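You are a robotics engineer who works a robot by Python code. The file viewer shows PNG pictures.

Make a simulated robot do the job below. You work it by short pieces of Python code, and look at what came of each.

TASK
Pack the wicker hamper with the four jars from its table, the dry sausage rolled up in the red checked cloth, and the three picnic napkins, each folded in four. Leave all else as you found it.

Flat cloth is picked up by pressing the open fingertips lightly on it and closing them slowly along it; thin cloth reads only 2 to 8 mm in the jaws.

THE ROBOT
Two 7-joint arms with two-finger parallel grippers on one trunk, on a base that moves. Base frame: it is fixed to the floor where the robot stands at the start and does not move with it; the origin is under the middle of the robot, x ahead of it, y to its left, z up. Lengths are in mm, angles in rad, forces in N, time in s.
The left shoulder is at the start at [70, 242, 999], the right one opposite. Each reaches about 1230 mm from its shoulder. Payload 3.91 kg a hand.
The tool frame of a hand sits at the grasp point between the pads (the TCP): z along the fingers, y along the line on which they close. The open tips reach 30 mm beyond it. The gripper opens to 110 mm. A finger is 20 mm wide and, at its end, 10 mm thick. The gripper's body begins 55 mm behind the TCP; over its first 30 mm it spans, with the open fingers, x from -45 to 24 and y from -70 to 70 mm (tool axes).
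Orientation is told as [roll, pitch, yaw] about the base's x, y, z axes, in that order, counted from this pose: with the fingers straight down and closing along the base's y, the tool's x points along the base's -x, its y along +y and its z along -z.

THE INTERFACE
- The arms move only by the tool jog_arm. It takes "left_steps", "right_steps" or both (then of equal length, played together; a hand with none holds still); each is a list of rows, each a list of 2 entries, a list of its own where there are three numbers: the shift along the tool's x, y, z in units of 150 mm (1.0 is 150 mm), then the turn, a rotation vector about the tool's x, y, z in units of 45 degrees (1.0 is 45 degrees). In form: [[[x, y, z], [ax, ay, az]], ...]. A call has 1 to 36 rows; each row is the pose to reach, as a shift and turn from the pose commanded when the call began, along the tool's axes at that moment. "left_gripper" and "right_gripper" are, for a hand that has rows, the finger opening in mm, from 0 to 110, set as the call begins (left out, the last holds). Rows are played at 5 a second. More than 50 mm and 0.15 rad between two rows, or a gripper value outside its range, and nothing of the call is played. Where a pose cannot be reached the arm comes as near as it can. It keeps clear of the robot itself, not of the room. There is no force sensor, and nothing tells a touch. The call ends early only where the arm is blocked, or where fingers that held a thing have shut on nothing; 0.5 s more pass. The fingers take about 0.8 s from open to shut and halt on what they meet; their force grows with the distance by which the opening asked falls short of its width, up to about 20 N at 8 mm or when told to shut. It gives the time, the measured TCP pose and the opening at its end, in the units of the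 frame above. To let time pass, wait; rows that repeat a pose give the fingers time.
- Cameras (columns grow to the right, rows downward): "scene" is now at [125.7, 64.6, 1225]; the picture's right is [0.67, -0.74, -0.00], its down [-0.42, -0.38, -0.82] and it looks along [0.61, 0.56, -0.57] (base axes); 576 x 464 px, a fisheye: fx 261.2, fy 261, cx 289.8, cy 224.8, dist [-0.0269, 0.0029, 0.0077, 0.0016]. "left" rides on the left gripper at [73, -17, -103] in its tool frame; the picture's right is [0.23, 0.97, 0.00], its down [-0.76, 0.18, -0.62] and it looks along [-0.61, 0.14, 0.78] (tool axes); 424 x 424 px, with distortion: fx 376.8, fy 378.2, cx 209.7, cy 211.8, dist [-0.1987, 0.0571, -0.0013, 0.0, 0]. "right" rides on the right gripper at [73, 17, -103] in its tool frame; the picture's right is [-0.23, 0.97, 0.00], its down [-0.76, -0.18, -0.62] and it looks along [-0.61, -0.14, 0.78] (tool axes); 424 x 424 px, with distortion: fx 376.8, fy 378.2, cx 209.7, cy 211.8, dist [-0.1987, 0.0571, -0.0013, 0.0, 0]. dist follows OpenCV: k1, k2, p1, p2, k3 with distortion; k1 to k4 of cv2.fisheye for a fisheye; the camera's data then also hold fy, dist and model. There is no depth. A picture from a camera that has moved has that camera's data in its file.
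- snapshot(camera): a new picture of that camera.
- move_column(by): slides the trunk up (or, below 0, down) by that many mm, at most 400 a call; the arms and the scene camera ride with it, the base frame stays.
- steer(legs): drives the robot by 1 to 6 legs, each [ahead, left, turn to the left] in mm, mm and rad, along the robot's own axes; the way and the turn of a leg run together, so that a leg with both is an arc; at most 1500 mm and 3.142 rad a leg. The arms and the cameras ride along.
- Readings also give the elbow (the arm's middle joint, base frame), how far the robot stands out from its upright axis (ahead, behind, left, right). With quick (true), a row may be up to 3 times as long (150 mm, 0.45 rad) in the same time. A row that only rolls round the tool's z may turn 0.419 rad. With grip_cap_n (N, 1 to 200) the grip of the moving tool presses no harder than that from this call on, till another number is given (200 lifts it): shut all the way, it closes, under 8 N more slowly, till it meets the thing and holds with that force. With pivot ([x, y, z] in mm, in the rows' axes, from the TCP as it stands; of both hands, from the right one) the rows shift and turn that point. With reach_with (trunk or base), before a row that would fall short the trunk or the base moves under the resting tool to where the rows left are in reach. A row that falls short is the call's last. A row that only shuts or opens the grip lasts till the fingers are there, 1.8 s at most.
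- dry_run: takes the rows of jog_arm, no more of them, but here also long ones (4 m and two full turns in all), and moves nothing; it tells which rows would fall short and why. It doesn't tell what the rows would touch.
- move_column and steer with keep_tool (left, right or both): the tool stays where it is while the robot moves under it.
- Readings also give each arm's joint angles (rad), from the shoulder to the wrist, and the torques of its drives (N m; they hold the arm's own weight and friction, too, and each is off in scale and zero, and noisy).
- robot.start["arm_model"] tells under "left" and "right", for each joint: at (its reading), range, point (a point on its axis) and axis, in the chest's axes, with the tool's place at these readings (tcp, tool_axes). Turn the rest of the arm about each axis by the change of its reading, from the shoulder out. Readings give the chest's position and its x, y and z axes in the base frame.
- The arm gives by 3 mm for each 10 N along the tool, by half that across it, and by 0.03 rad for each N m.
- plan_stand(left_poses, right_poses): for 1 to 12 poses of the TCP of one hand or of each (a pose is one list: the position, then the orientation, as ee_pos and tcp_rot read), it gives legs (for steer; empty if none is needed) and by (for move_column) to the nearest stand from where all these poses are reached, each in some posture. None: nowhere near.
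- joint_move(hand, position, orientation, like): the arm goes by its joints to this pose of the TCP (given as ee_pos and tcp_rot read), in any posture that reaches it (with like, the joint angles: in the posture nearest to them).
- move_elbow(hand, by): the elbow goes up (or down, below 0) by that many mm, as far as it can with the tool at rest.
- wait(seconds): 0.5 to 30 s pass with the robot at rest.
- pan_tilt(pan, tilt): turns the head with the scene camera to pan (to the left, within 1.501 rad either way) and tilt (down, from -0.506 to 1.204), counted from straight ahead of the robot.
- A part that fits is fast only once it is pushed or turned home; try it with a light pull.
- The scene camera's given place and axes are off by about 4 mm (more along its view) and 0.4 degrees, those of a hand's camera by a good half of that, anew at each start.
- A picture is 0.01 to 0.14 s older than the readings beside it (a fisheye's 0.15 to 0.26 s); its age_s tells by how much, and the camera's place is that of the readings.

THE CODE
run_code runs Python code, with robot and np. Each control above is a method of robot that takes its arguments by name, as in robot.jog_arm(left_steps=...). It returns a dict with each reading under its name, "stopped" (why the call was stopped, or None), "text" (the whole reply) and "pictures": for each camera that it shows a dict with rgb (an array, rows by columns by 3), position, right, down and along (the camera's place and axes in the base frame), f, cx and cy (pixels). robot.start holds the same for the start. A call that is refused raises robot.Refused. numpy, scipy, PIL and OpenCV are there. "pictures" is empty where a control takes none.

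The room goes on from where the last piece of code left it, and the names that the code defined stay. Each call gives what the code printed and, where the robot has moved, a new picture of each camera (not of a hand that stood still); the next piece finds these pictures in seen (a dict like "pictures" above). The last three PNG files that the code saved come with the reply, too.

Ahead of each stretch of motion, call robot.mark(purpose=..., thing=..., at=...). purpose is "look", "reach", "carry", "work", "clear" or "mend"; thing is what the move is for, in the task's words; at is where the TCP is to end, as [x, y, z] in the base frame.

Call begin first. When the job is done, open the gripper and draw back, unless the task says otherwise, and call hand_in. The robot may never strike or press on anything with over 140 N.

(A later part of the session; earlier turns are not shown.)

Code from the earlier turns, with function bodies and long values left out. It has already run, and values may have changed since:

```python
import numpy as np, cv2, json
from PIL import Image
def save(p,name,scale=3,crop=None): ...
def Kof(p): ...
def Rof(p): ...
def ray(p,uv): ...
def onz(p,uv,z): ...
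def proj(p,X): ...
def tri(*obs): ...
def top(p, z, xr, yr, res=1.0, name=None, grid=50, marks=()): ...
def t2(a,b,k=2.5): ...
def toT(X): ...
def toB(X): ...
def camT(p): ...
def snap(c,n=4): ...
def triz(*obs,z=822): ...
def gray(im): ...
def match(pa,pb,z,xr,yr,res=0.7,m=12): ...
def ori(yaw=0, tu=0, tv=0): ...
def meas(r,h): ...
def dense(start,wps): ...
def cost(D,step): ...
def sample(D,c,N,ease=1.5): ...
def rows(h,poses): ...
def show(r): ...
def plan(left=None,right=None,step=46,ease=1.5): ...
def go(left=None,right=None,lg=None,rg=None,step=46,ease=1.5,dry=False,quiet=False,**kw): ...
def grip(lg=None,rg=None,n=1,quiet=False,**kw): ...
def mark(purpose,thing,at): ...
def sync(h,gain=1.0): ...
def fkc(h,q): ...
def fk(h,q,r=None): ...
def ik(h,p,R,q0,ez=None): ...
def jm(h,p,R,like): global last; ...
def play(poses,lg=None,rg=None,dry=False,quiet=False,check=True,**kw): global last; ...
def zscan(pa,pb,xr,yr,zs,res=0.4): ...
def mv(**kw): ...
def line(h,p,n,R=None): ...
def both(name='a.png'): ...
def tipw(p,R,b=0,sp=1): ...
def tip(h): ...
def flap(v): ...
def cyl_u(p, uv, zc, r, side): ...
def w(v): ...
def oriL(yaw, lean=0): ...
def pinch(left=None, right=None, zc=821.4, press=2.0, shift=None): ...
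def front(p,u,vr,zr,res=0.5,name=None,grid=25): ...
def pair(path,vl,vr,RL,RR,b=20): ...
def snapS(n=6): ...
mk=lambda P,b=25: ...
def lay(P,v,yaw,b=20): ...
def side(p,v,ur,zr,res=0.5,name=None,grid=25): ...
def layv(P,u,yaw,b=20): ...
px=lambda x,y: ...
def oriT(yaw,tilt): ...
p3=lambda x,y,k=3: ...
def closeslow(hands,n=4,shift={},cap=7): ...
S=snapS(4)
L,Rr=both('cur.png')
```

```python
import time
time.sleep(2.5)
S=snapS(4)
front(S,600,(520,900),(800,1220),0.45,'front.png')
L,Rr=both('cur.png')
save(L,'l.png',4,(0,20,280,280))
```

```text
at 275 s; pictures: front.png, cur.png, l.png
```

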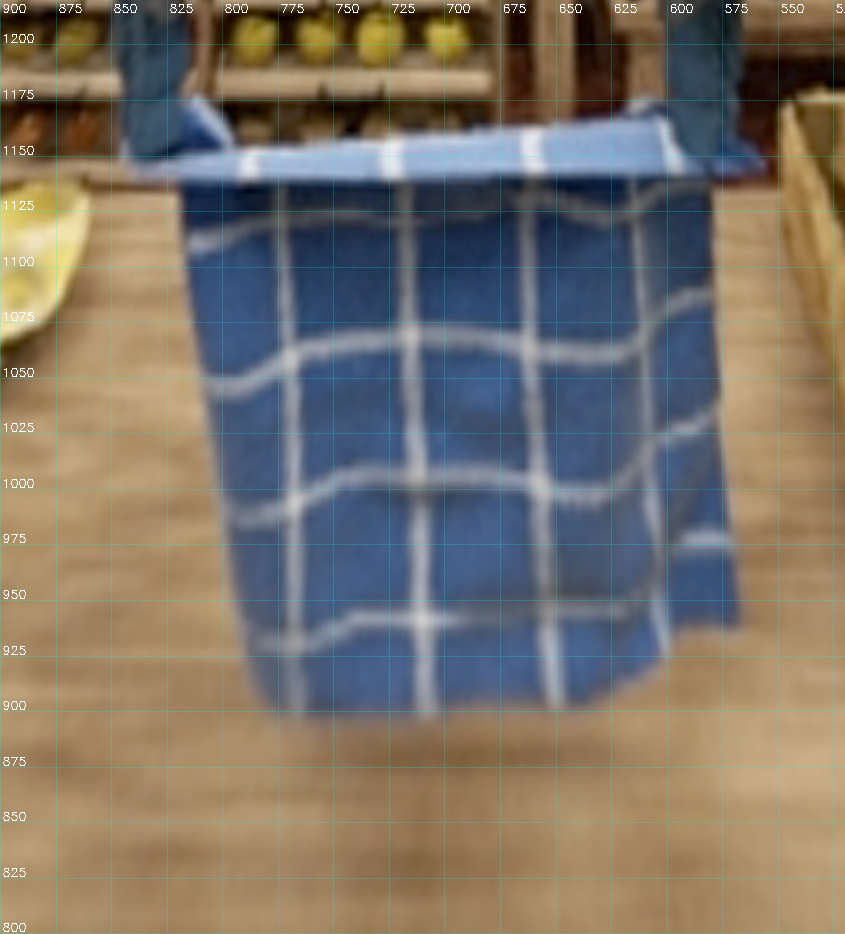

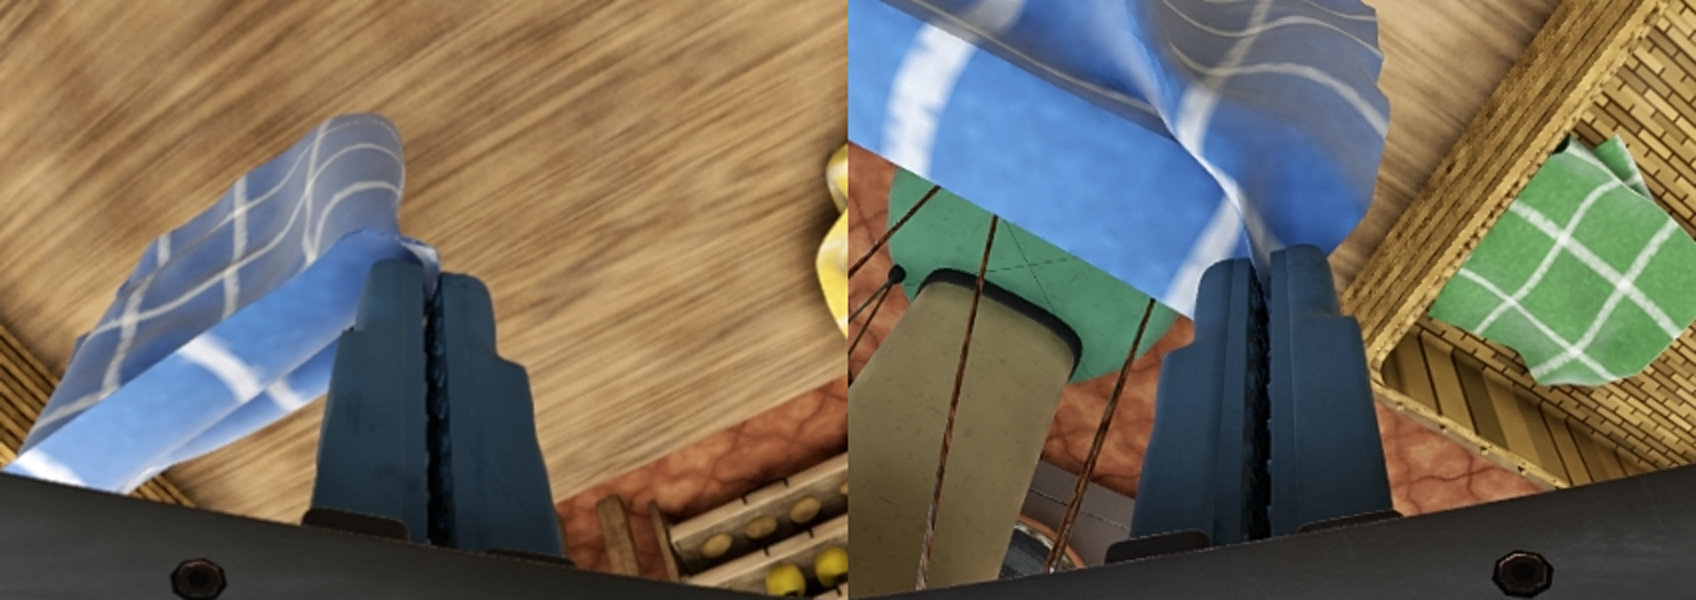

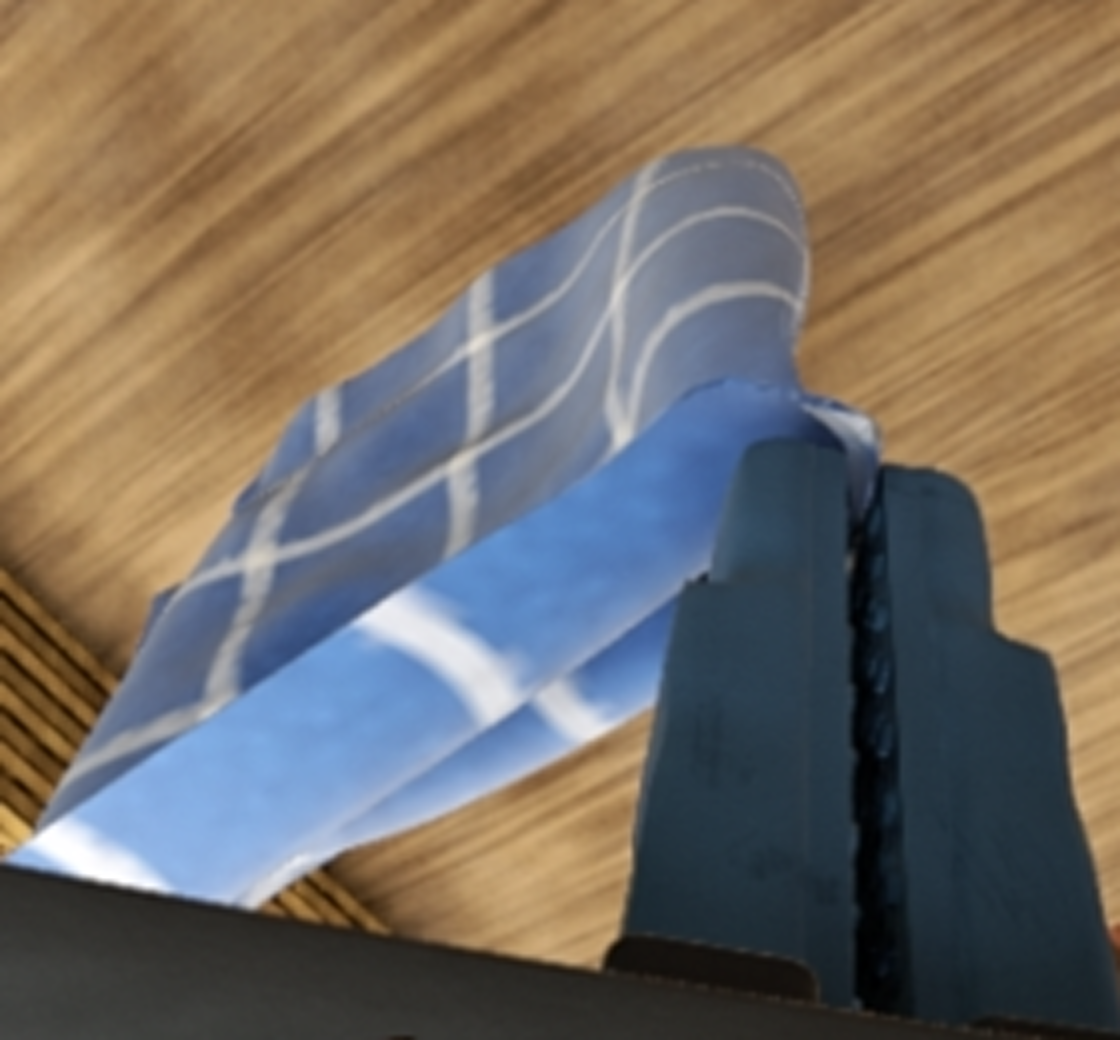

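```python
mark('work','blue napkin',(600,591,1185))
go(left=[tipw((600,833,1155),ori(15))],right=[tipw((600,592,1155),ori(-160))])
time.sleep(1.5)
S=snapS(3)
front(S,600,(520,900),(800,1220),0.45,'front.png')
L,Rr=both('cur.png')
```

```text
left pos [ 600.5  832.2 1184.7] err [ 0.5 -0.8 -0.3] rerr [0.001 0.005 0.004] w 2.1 q [1.82, 0.87, -1.68, 2.22, 1.75, -1.54, 1.61] elb [ 440. 1310. 1388.]
right pos [ 600.1  592.4 1185.1] err [0.1 0.4 0.1] rerr [-0.001  0.004  0.001] w 2.1 q [1.53, 0.71, -1.35, 2.18, -1.49, 1.75, 1.12] elb [ 503.  107. 1290.]
stopped None clock 276.9
at 279 s; pictures: scene, right, left, front.png, cur.png
```

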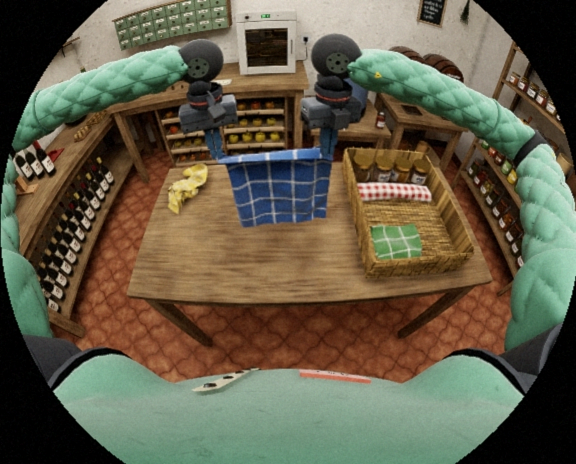

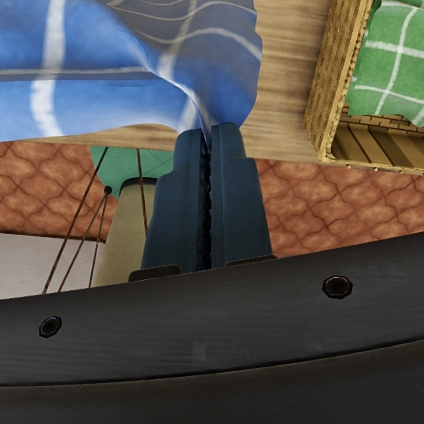

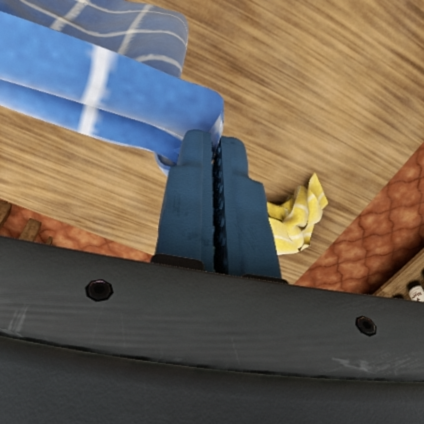

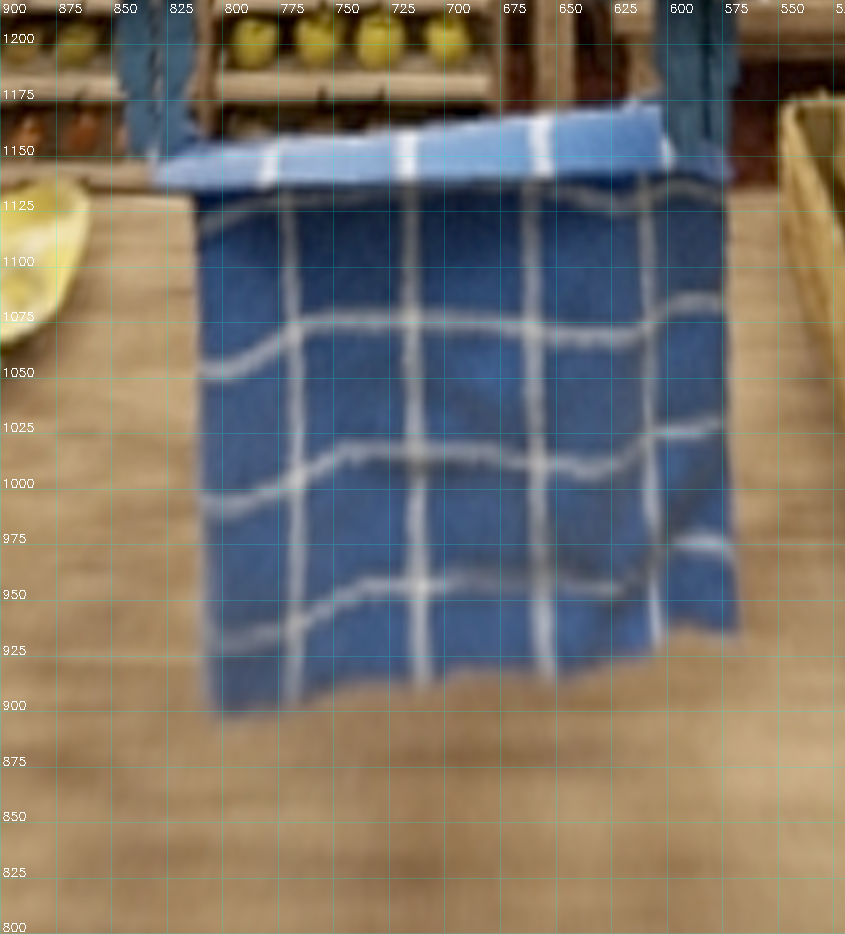

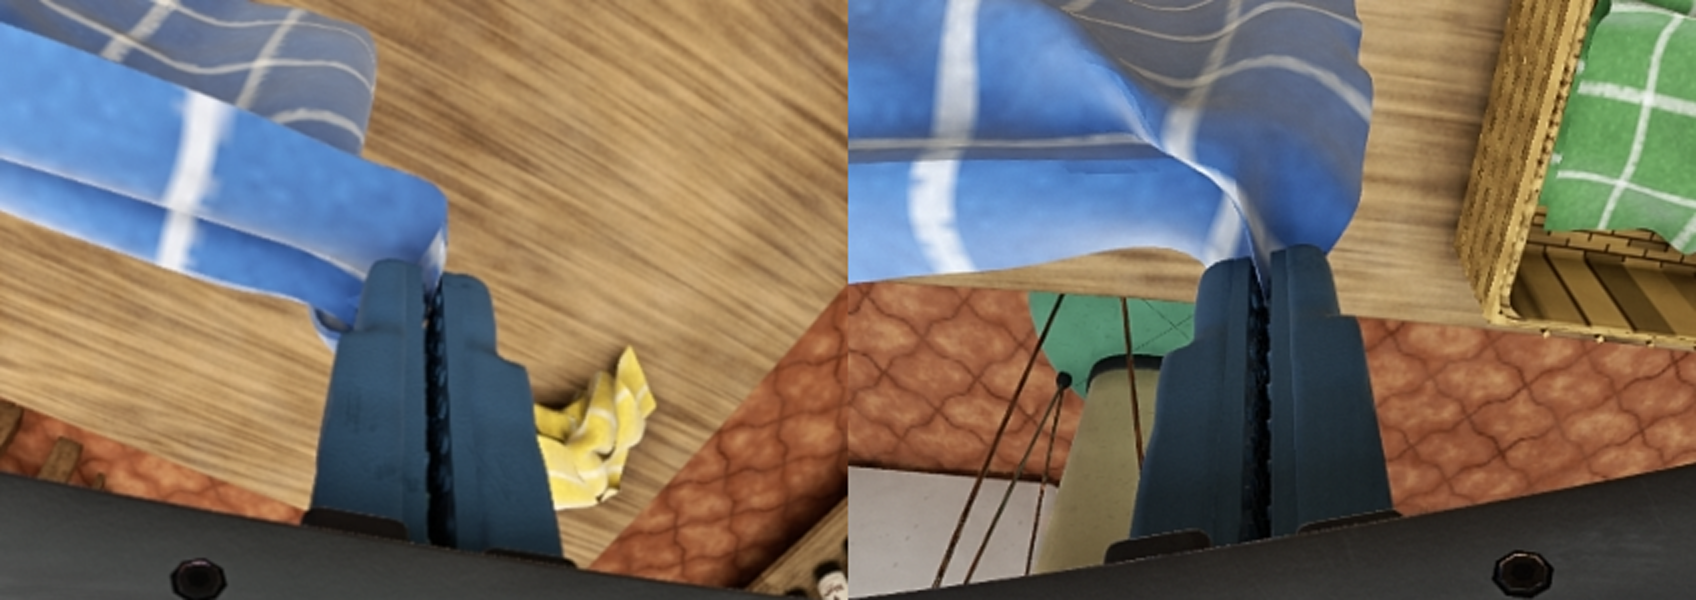

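```python
mark('work','blue napkin',(600,822,1182))
go(left=[tipw((600,830,1155),ori(55,0,25))])
time.sleep(1.5)
S=snapS(3)
front(S,600,(520,900),(800,1220),0.45,'front.png')
L,Rr=both('cur.png')
```

```text
left pos [ 600.9  815.6 1182.2] err [ 0.9 -1.8  0. ] rerr [-0.     0.001  0.002] w 2.1 q [1.98, 0.65, -1.89, 2.17, 1.74, -1.77, 2.42] elb [ 494. 1217. 1466.]
right pos [ 599.8  590.8 1185.1] err [-0.2 -1.2  0.1] rerr [ 0.001  0.004 -0.001] w 2.1 q [1.53, 0.71, -1.35, 2.18, -1.49, 1.75, 1.12] elb [ 503.  107. 1289.]
stopped None clock 280.7
at 283 s; pictures: scene, left, front.png, cur.png
```

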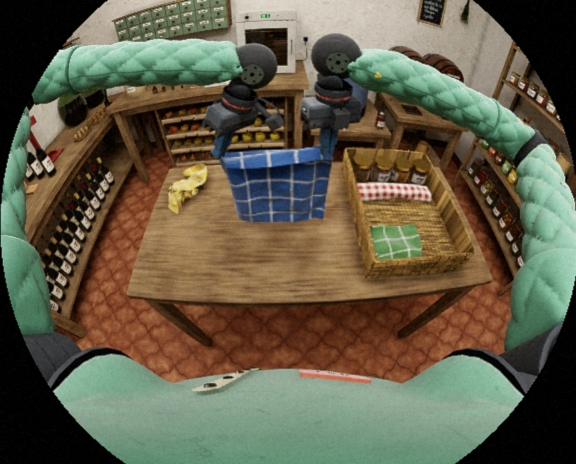

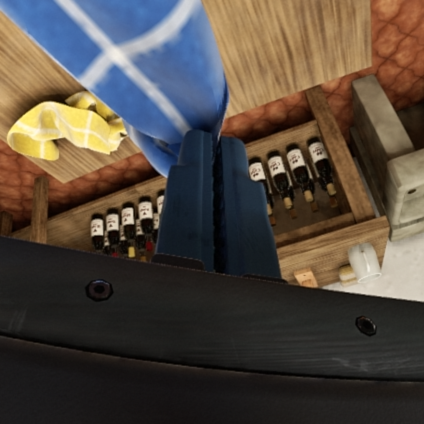

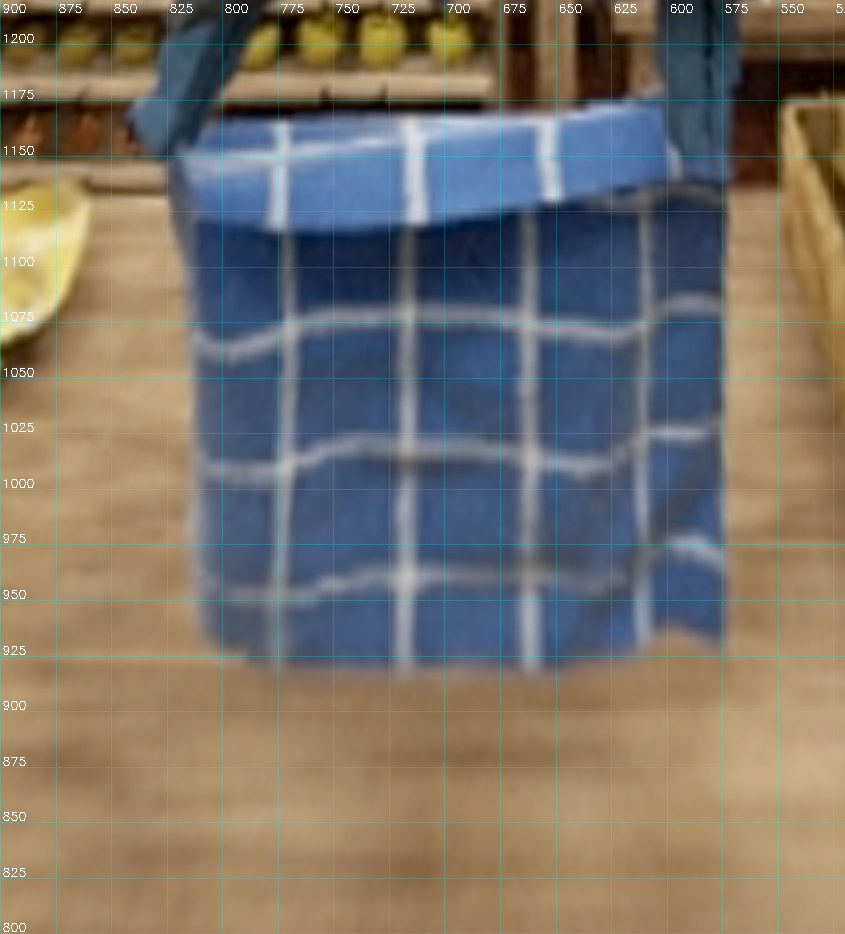

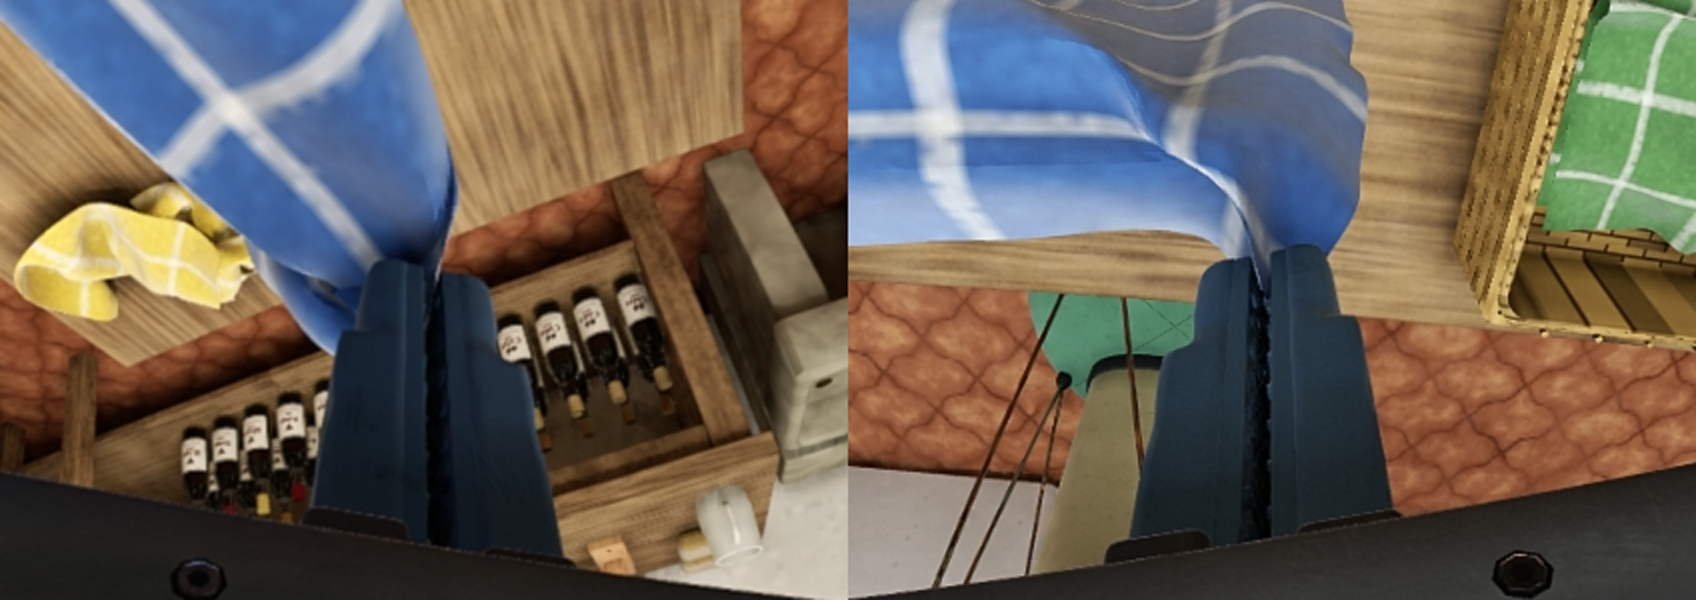

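```python
mark('work','blue napkin',(565,592,865))
def two(P,RL,RR,w=242):
    return dict(left=[tipw((p[0],p[1]+w/2,p[2]),RL,p[3],p[4]) for p in P],right=[tipw((p[0],p[1]-w/2,p[2]),RR,p[3],p[4]) for p in P])
go(**two([(875,770,1135,0,1)],ori(10),ori(-150)),step=40,quiet=True)
time.sleep(1.0)
go(**two([(872,768,1090,15,0.7),(780,725,1005,40,1),(610,712,862,25,1),(565,712,836,0,0.6)],ori(10),ori(-150)),step=30)
S=snapS(3)
top(S,823,(480,950),(500,950),0.5,'top.png')
L,Rr=both('cur.png')
```

```text
left pos [565.  832.2 865.8] err [-0.  -0.8 -0.2] rerr [-0.001  0.003  0.004] w 2.1 q [1.49, 0.81, -2.0, 2.19, 1.22, -1.21, 1.64] elb [ 469. 1288. 1249.]
right pos [565.  590.3 865.9] err [-0.  -0.7 -0.1] rerr [-0.002 -0.001 -0.005] w 2.1 q [1.16, 0.73, -1.63, 2.15, -2.02, 1.47, 0.93] elb [ 463.  102. 1127.]
stopped None clock 290.1
at 290 s; pictures: scene, right, left, top.png, cur.png
```

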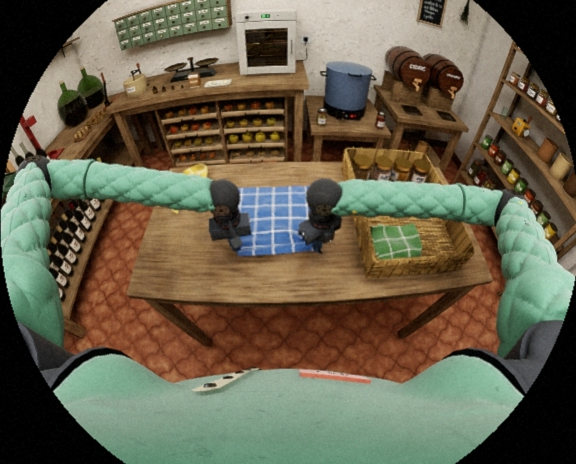

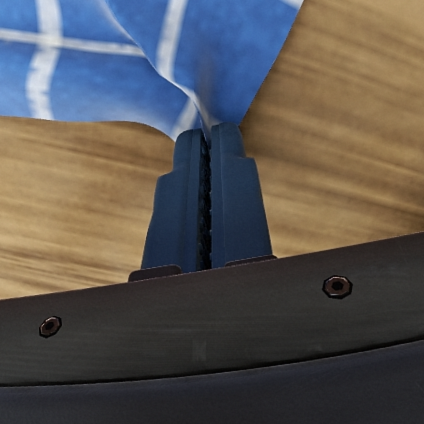

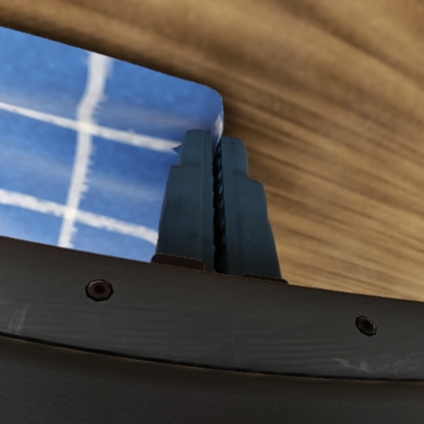

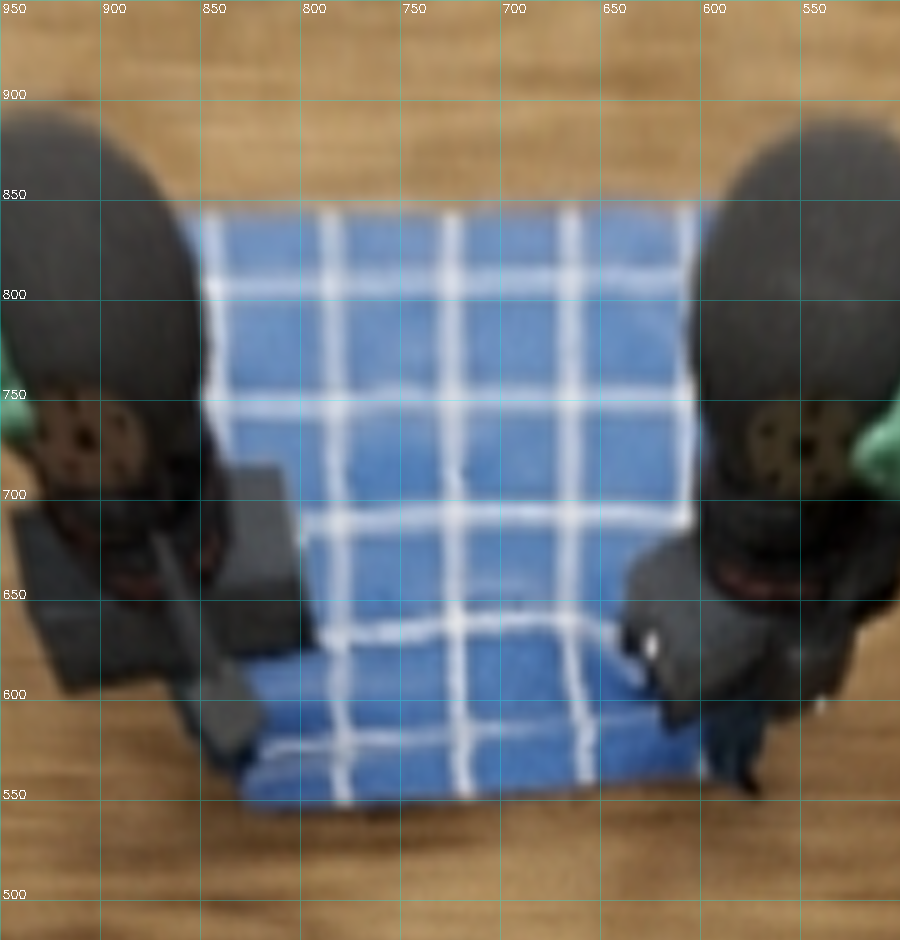

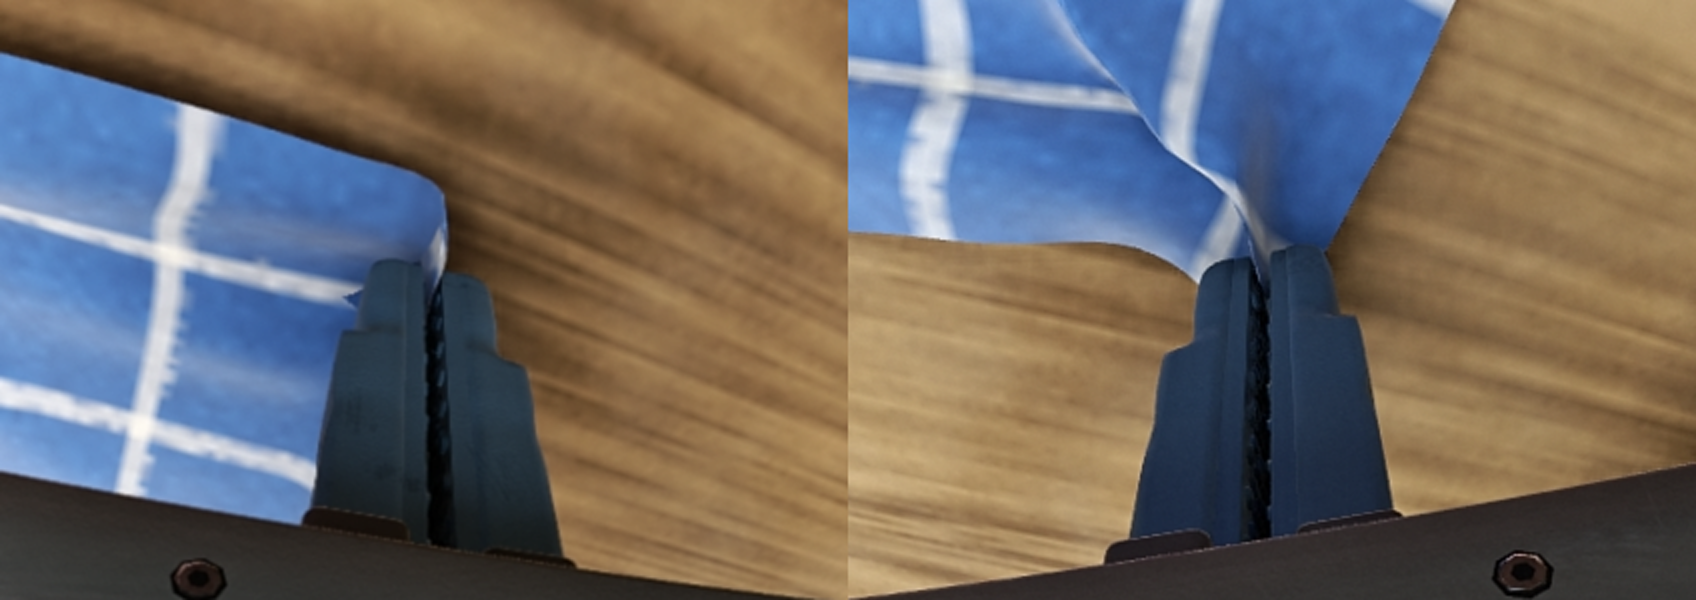

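```python
mark('clear','blue napkin',(692,835,960))
grip(lg=36,rg=36,quiet=True)
go(left=[tipw((565,833,890),ori(5),25),tipw((690,838,930),ori(-90))],right=[tipw((565,591,890),ori(-145),25),tipw((690,612,930),ori(-90))])
S=snapS(3)
top(S,823,(480,950),(500,950),0.5,'top.png')
L=snap('left',2); Rr=snap('right',2)
a=top(L,823,(520,860),(700,980),0.5,grid=25); b=top(Rr,823,(520,860),(500,780),0.5,grid=25)
Image.fromarray(np.hstack([a,b])).save('hands.png')
```

```text
left pos [690.7 838.1 959.6] err [ 0.7  0.1 -0.4] rerr [-0.004  0.002  0.004] w 35.9 q [1.68, 0.76, -1.99, 1.99, 1.49, -1.22, -0.33] elb [ 488. 1268. 1328.]
right pos [689.8 611.9 960.7] err [-0.2 -0.1  0.7] rerr [ 0.     0.002 -0.003] w 36.1 q [1.38, 0.64, -1.62, 1.95, -1.78, 1.48, -0.26] elb [ 517.  140. 1211.]
stopped None clock 294.3
at 294 s; pictures: scene, right, left, top.png, hands.png
```

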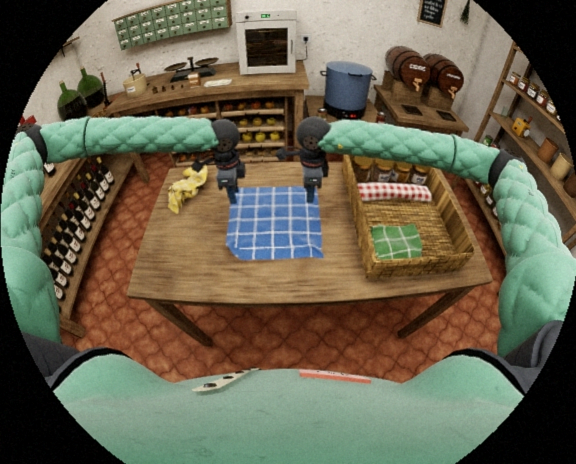

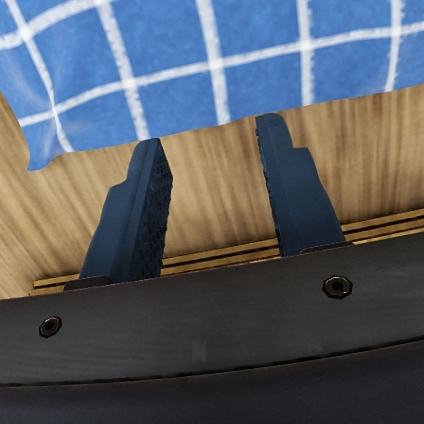

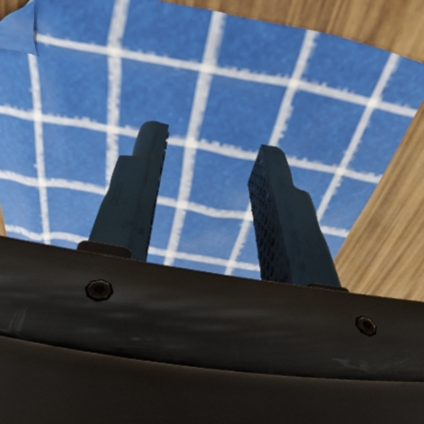

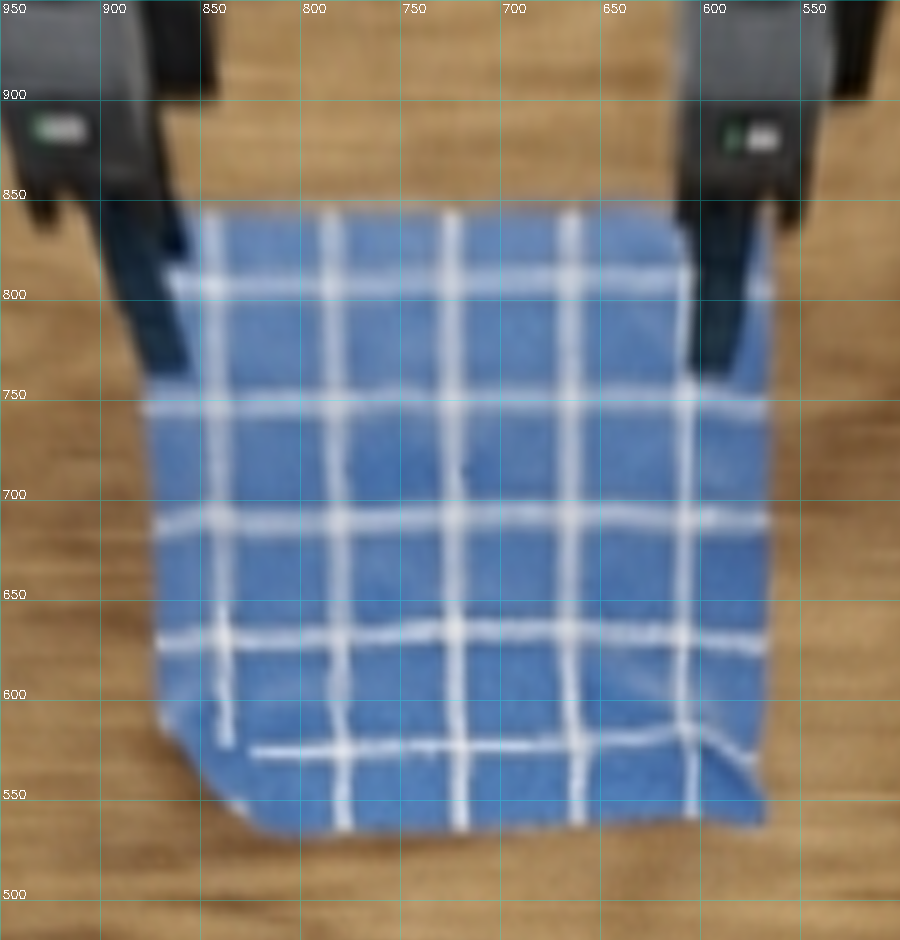

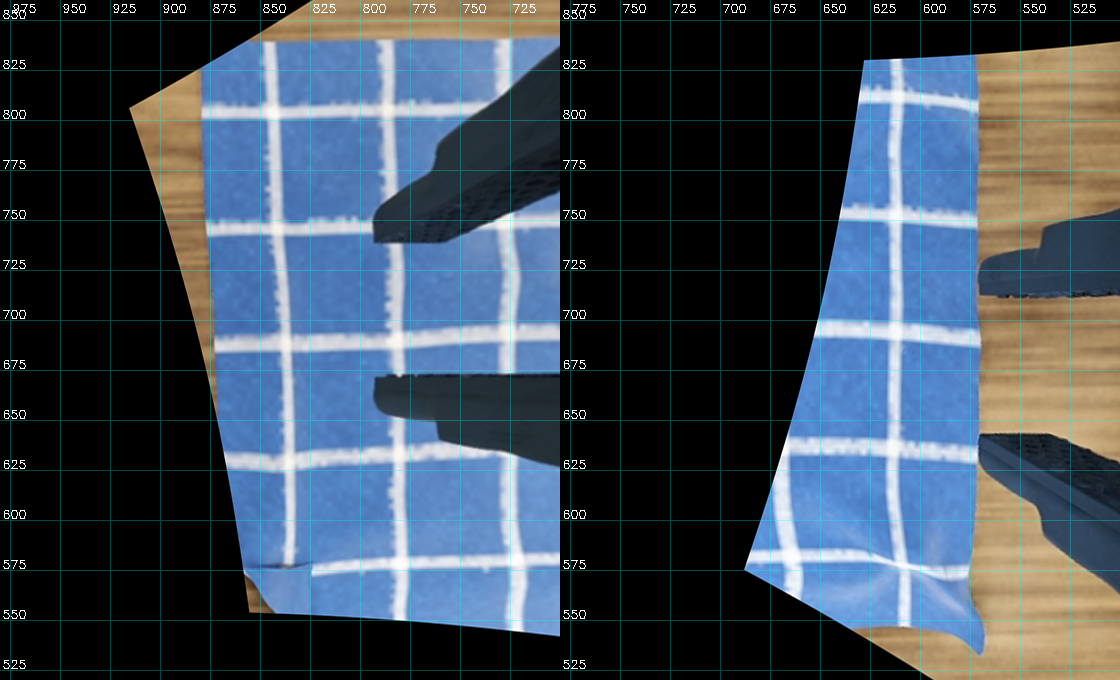

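```python
mark('reach','blue napkin',(688,613,850))
go(**pinch(left=((686.5,829),ori(-90)),right=((688,613),ori(-90))),quiet=True)
closeslow(['left','right'])
mark('work','blue napkin',(670,613,1030))
go(**pair([(687,900,0.7),(670,1000)],829,613,ori(-90),ori(-90)),step=36)
time.sleep(1)
S=snapS(3)
front(S,665,(520,920),(800,1060),0.4,'front.png')
L,Rr=both('cur.png')
```

```text
left pos [686.6 829.1 851.1] err [0.1 0.1 1.7] rerr [-0.002  0.002  0.004] w 1.9 q [1.56, 0.7, -2.06, 1.91, 1.37, -1.11, -0.3] elb [ 509. 1242. 1276.]
right pos [688.1 612.4 850.9] err [ 0.1 -0.6  1.5] rerr [-0.     0.002  0.003] w 2.1 q [1.27, 0.61, -1.69, 1.86, -1.9, 1.37, -0.28] elb [ 513.  153. 1159.]
stopped None clock 299.6
left pos [ 669.6  830.2 1030.1] err [-0.4  1.2  0.1] rerr [-0.004  0.002  0.004] w 1.9 q [1.77, 0.78, -1.95, 2.07, 1.57, -1.29, -0.3] elb [ 477. 1276. 1364.]
right pos [ 669.6  612.8 1030.5] err [-0.4 -0.2  0.5] rerr [-0.     0.002  0.003] w 2.1 q [1.45, 0.66, -1.57, 2.02, -1.7, 1.54, -0.22] elb [ 517.  132. 1245.]
stopped None clock 302.3
at 303 s; pictures: scene, right, left, front.png, cur.png
```

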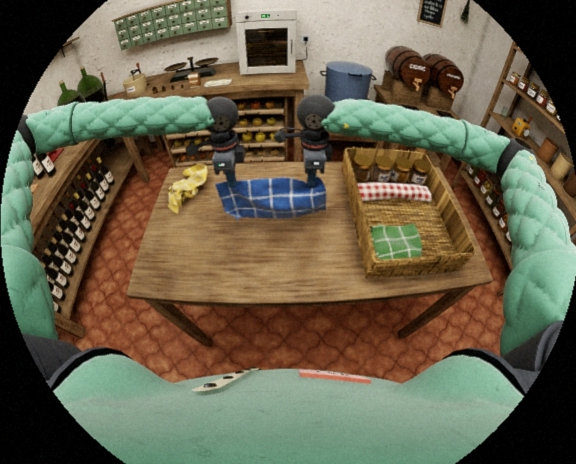

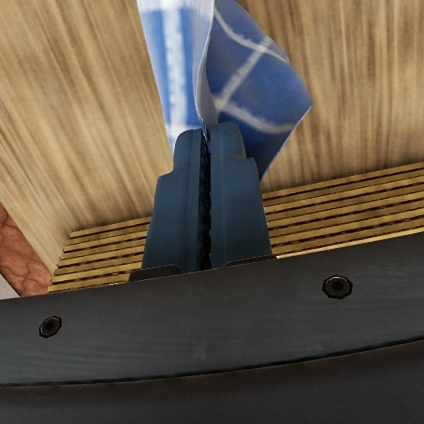

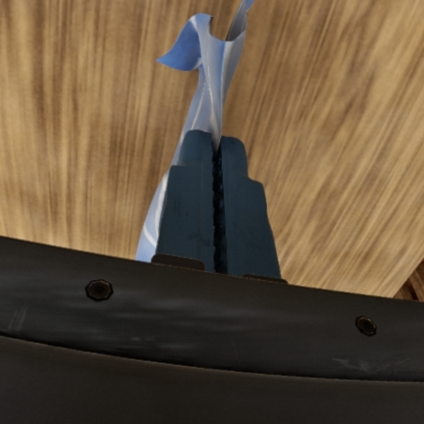

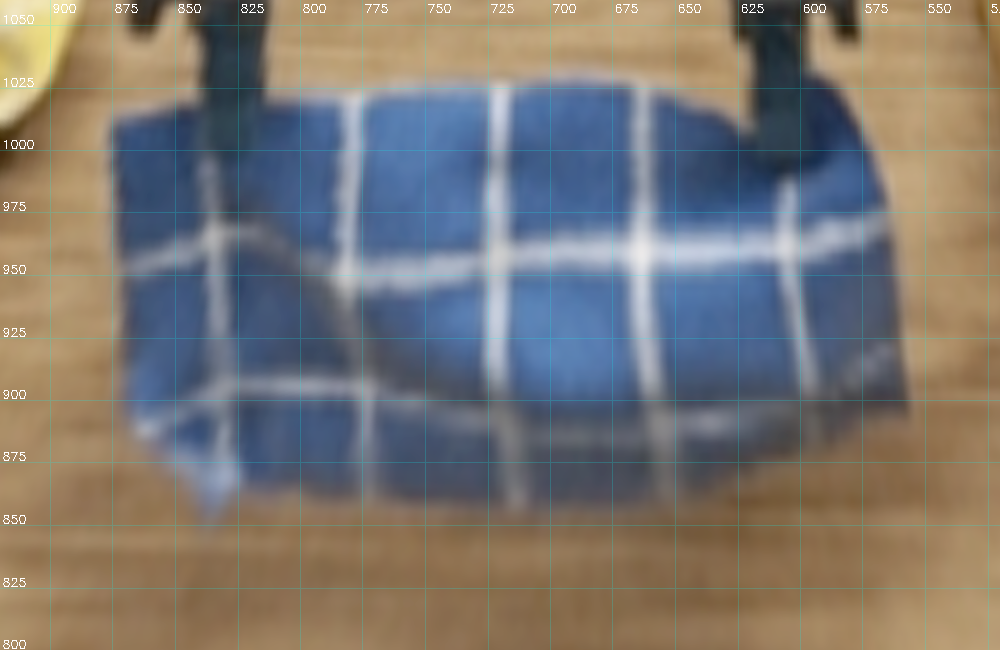

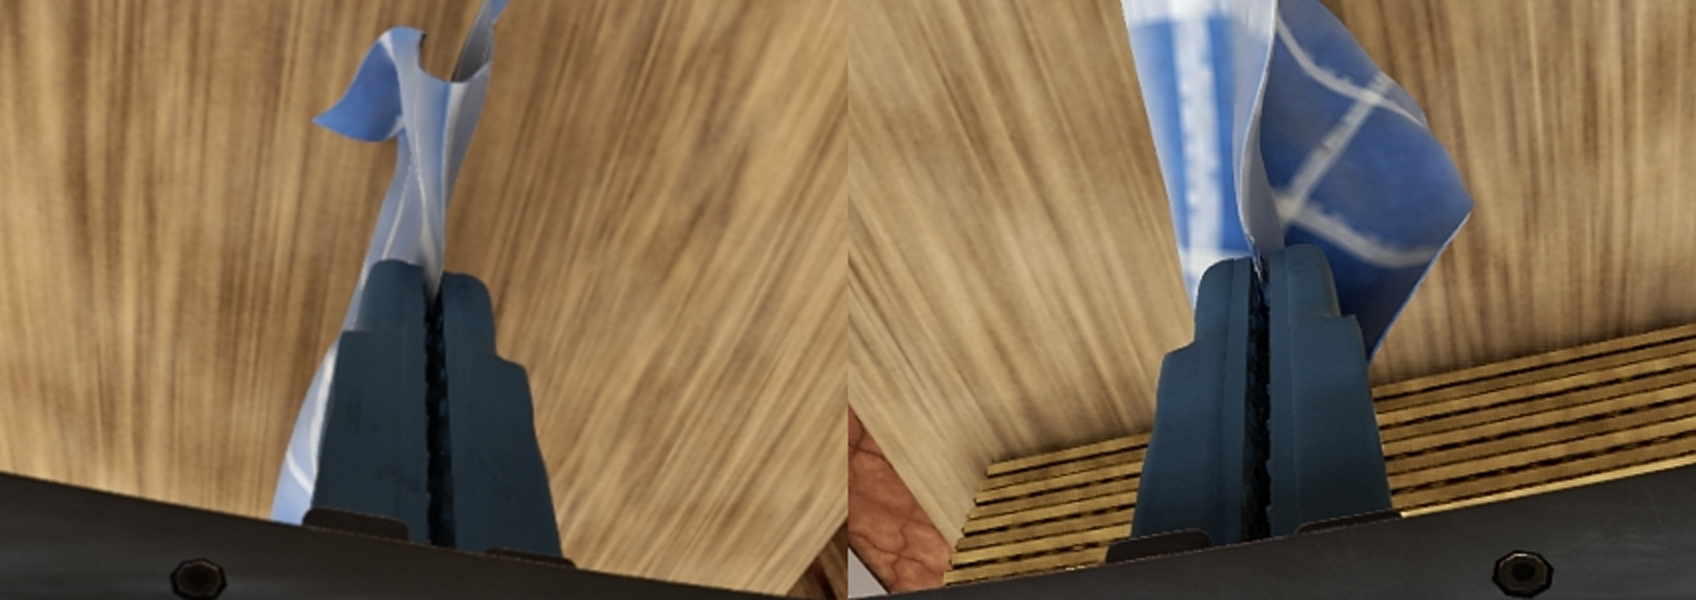

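```python
for z in (860,880,900,930): print(z,onz(Rr,((1470-848)/2,208/2),z).round())
save(Rr,'r.png',3,(60,0,360,260))
save(S,'s.png',6,(205,160,345,235))
```

```text
860 [737. 559. 860.]
880 [734. 568. 880.]
900 [730. 577. 900.]
930 [724. 591. 930.]
at 303 s; pictures: r.png, s.png
```

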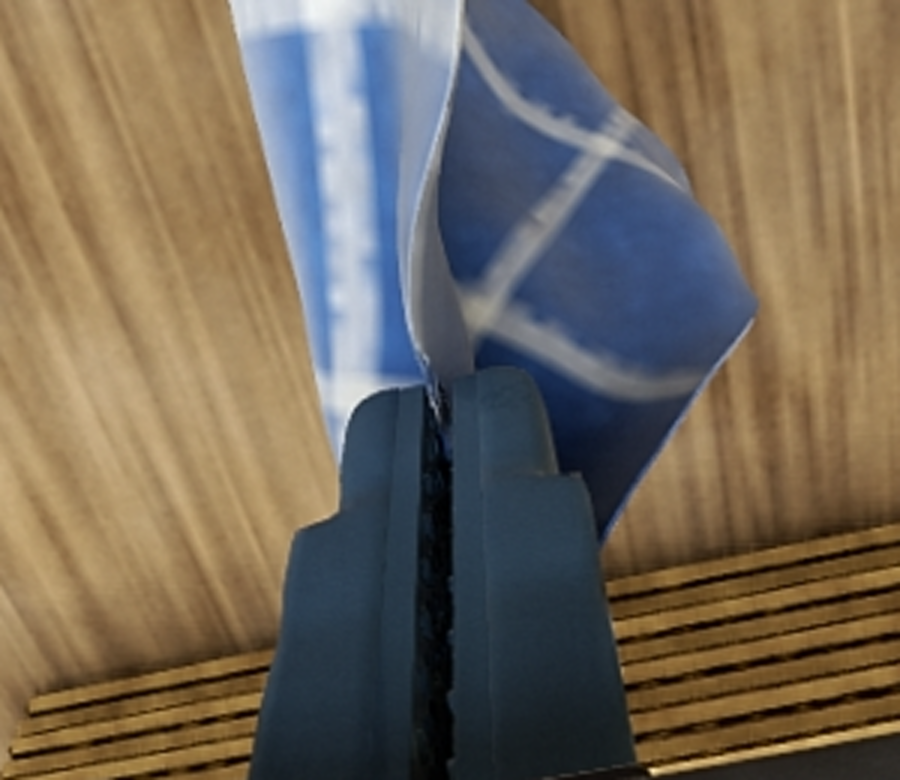

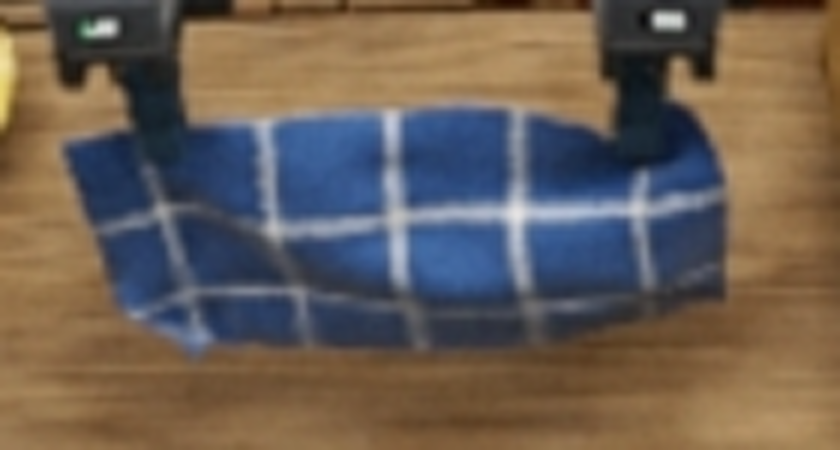

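```python
mark('work','blue napkin',(904,613,861))
P=[(674,980,0),(700,952,-6),(795,868,-28),(885,838,-40)]
go(left=lay(P,829,-90),right=lay(P,612,-90),step=26)
S=snapS(3)
top(S,823,(650,980),(500,950),0.5,'top.png')
L,Rr=both('cur.png')
```

```text
left pos [902.9 831.  860.7] err [-1.4  2.  -0.3] rerr [-0.005 -0.003  0.004] w 1.9 q [1.4, 0.29, -1.9, 0.82, 2.05, -1.78, -1.06] elb [ 593. 1039. 1202.]
right pos [903.6 611.9 862.2] err [-0.7 -0.1  1.2] rerr [-0.003 -0.002  0.001] w 2.1 q [1.29, 0.17, -1.6, 0.74, -1.33, 1.89, -0.97] elb [ 589.  378. 1152.]
stopped None clock 306.0
at 307 s; pictures: scene, right, left, top.png, cur.png
```

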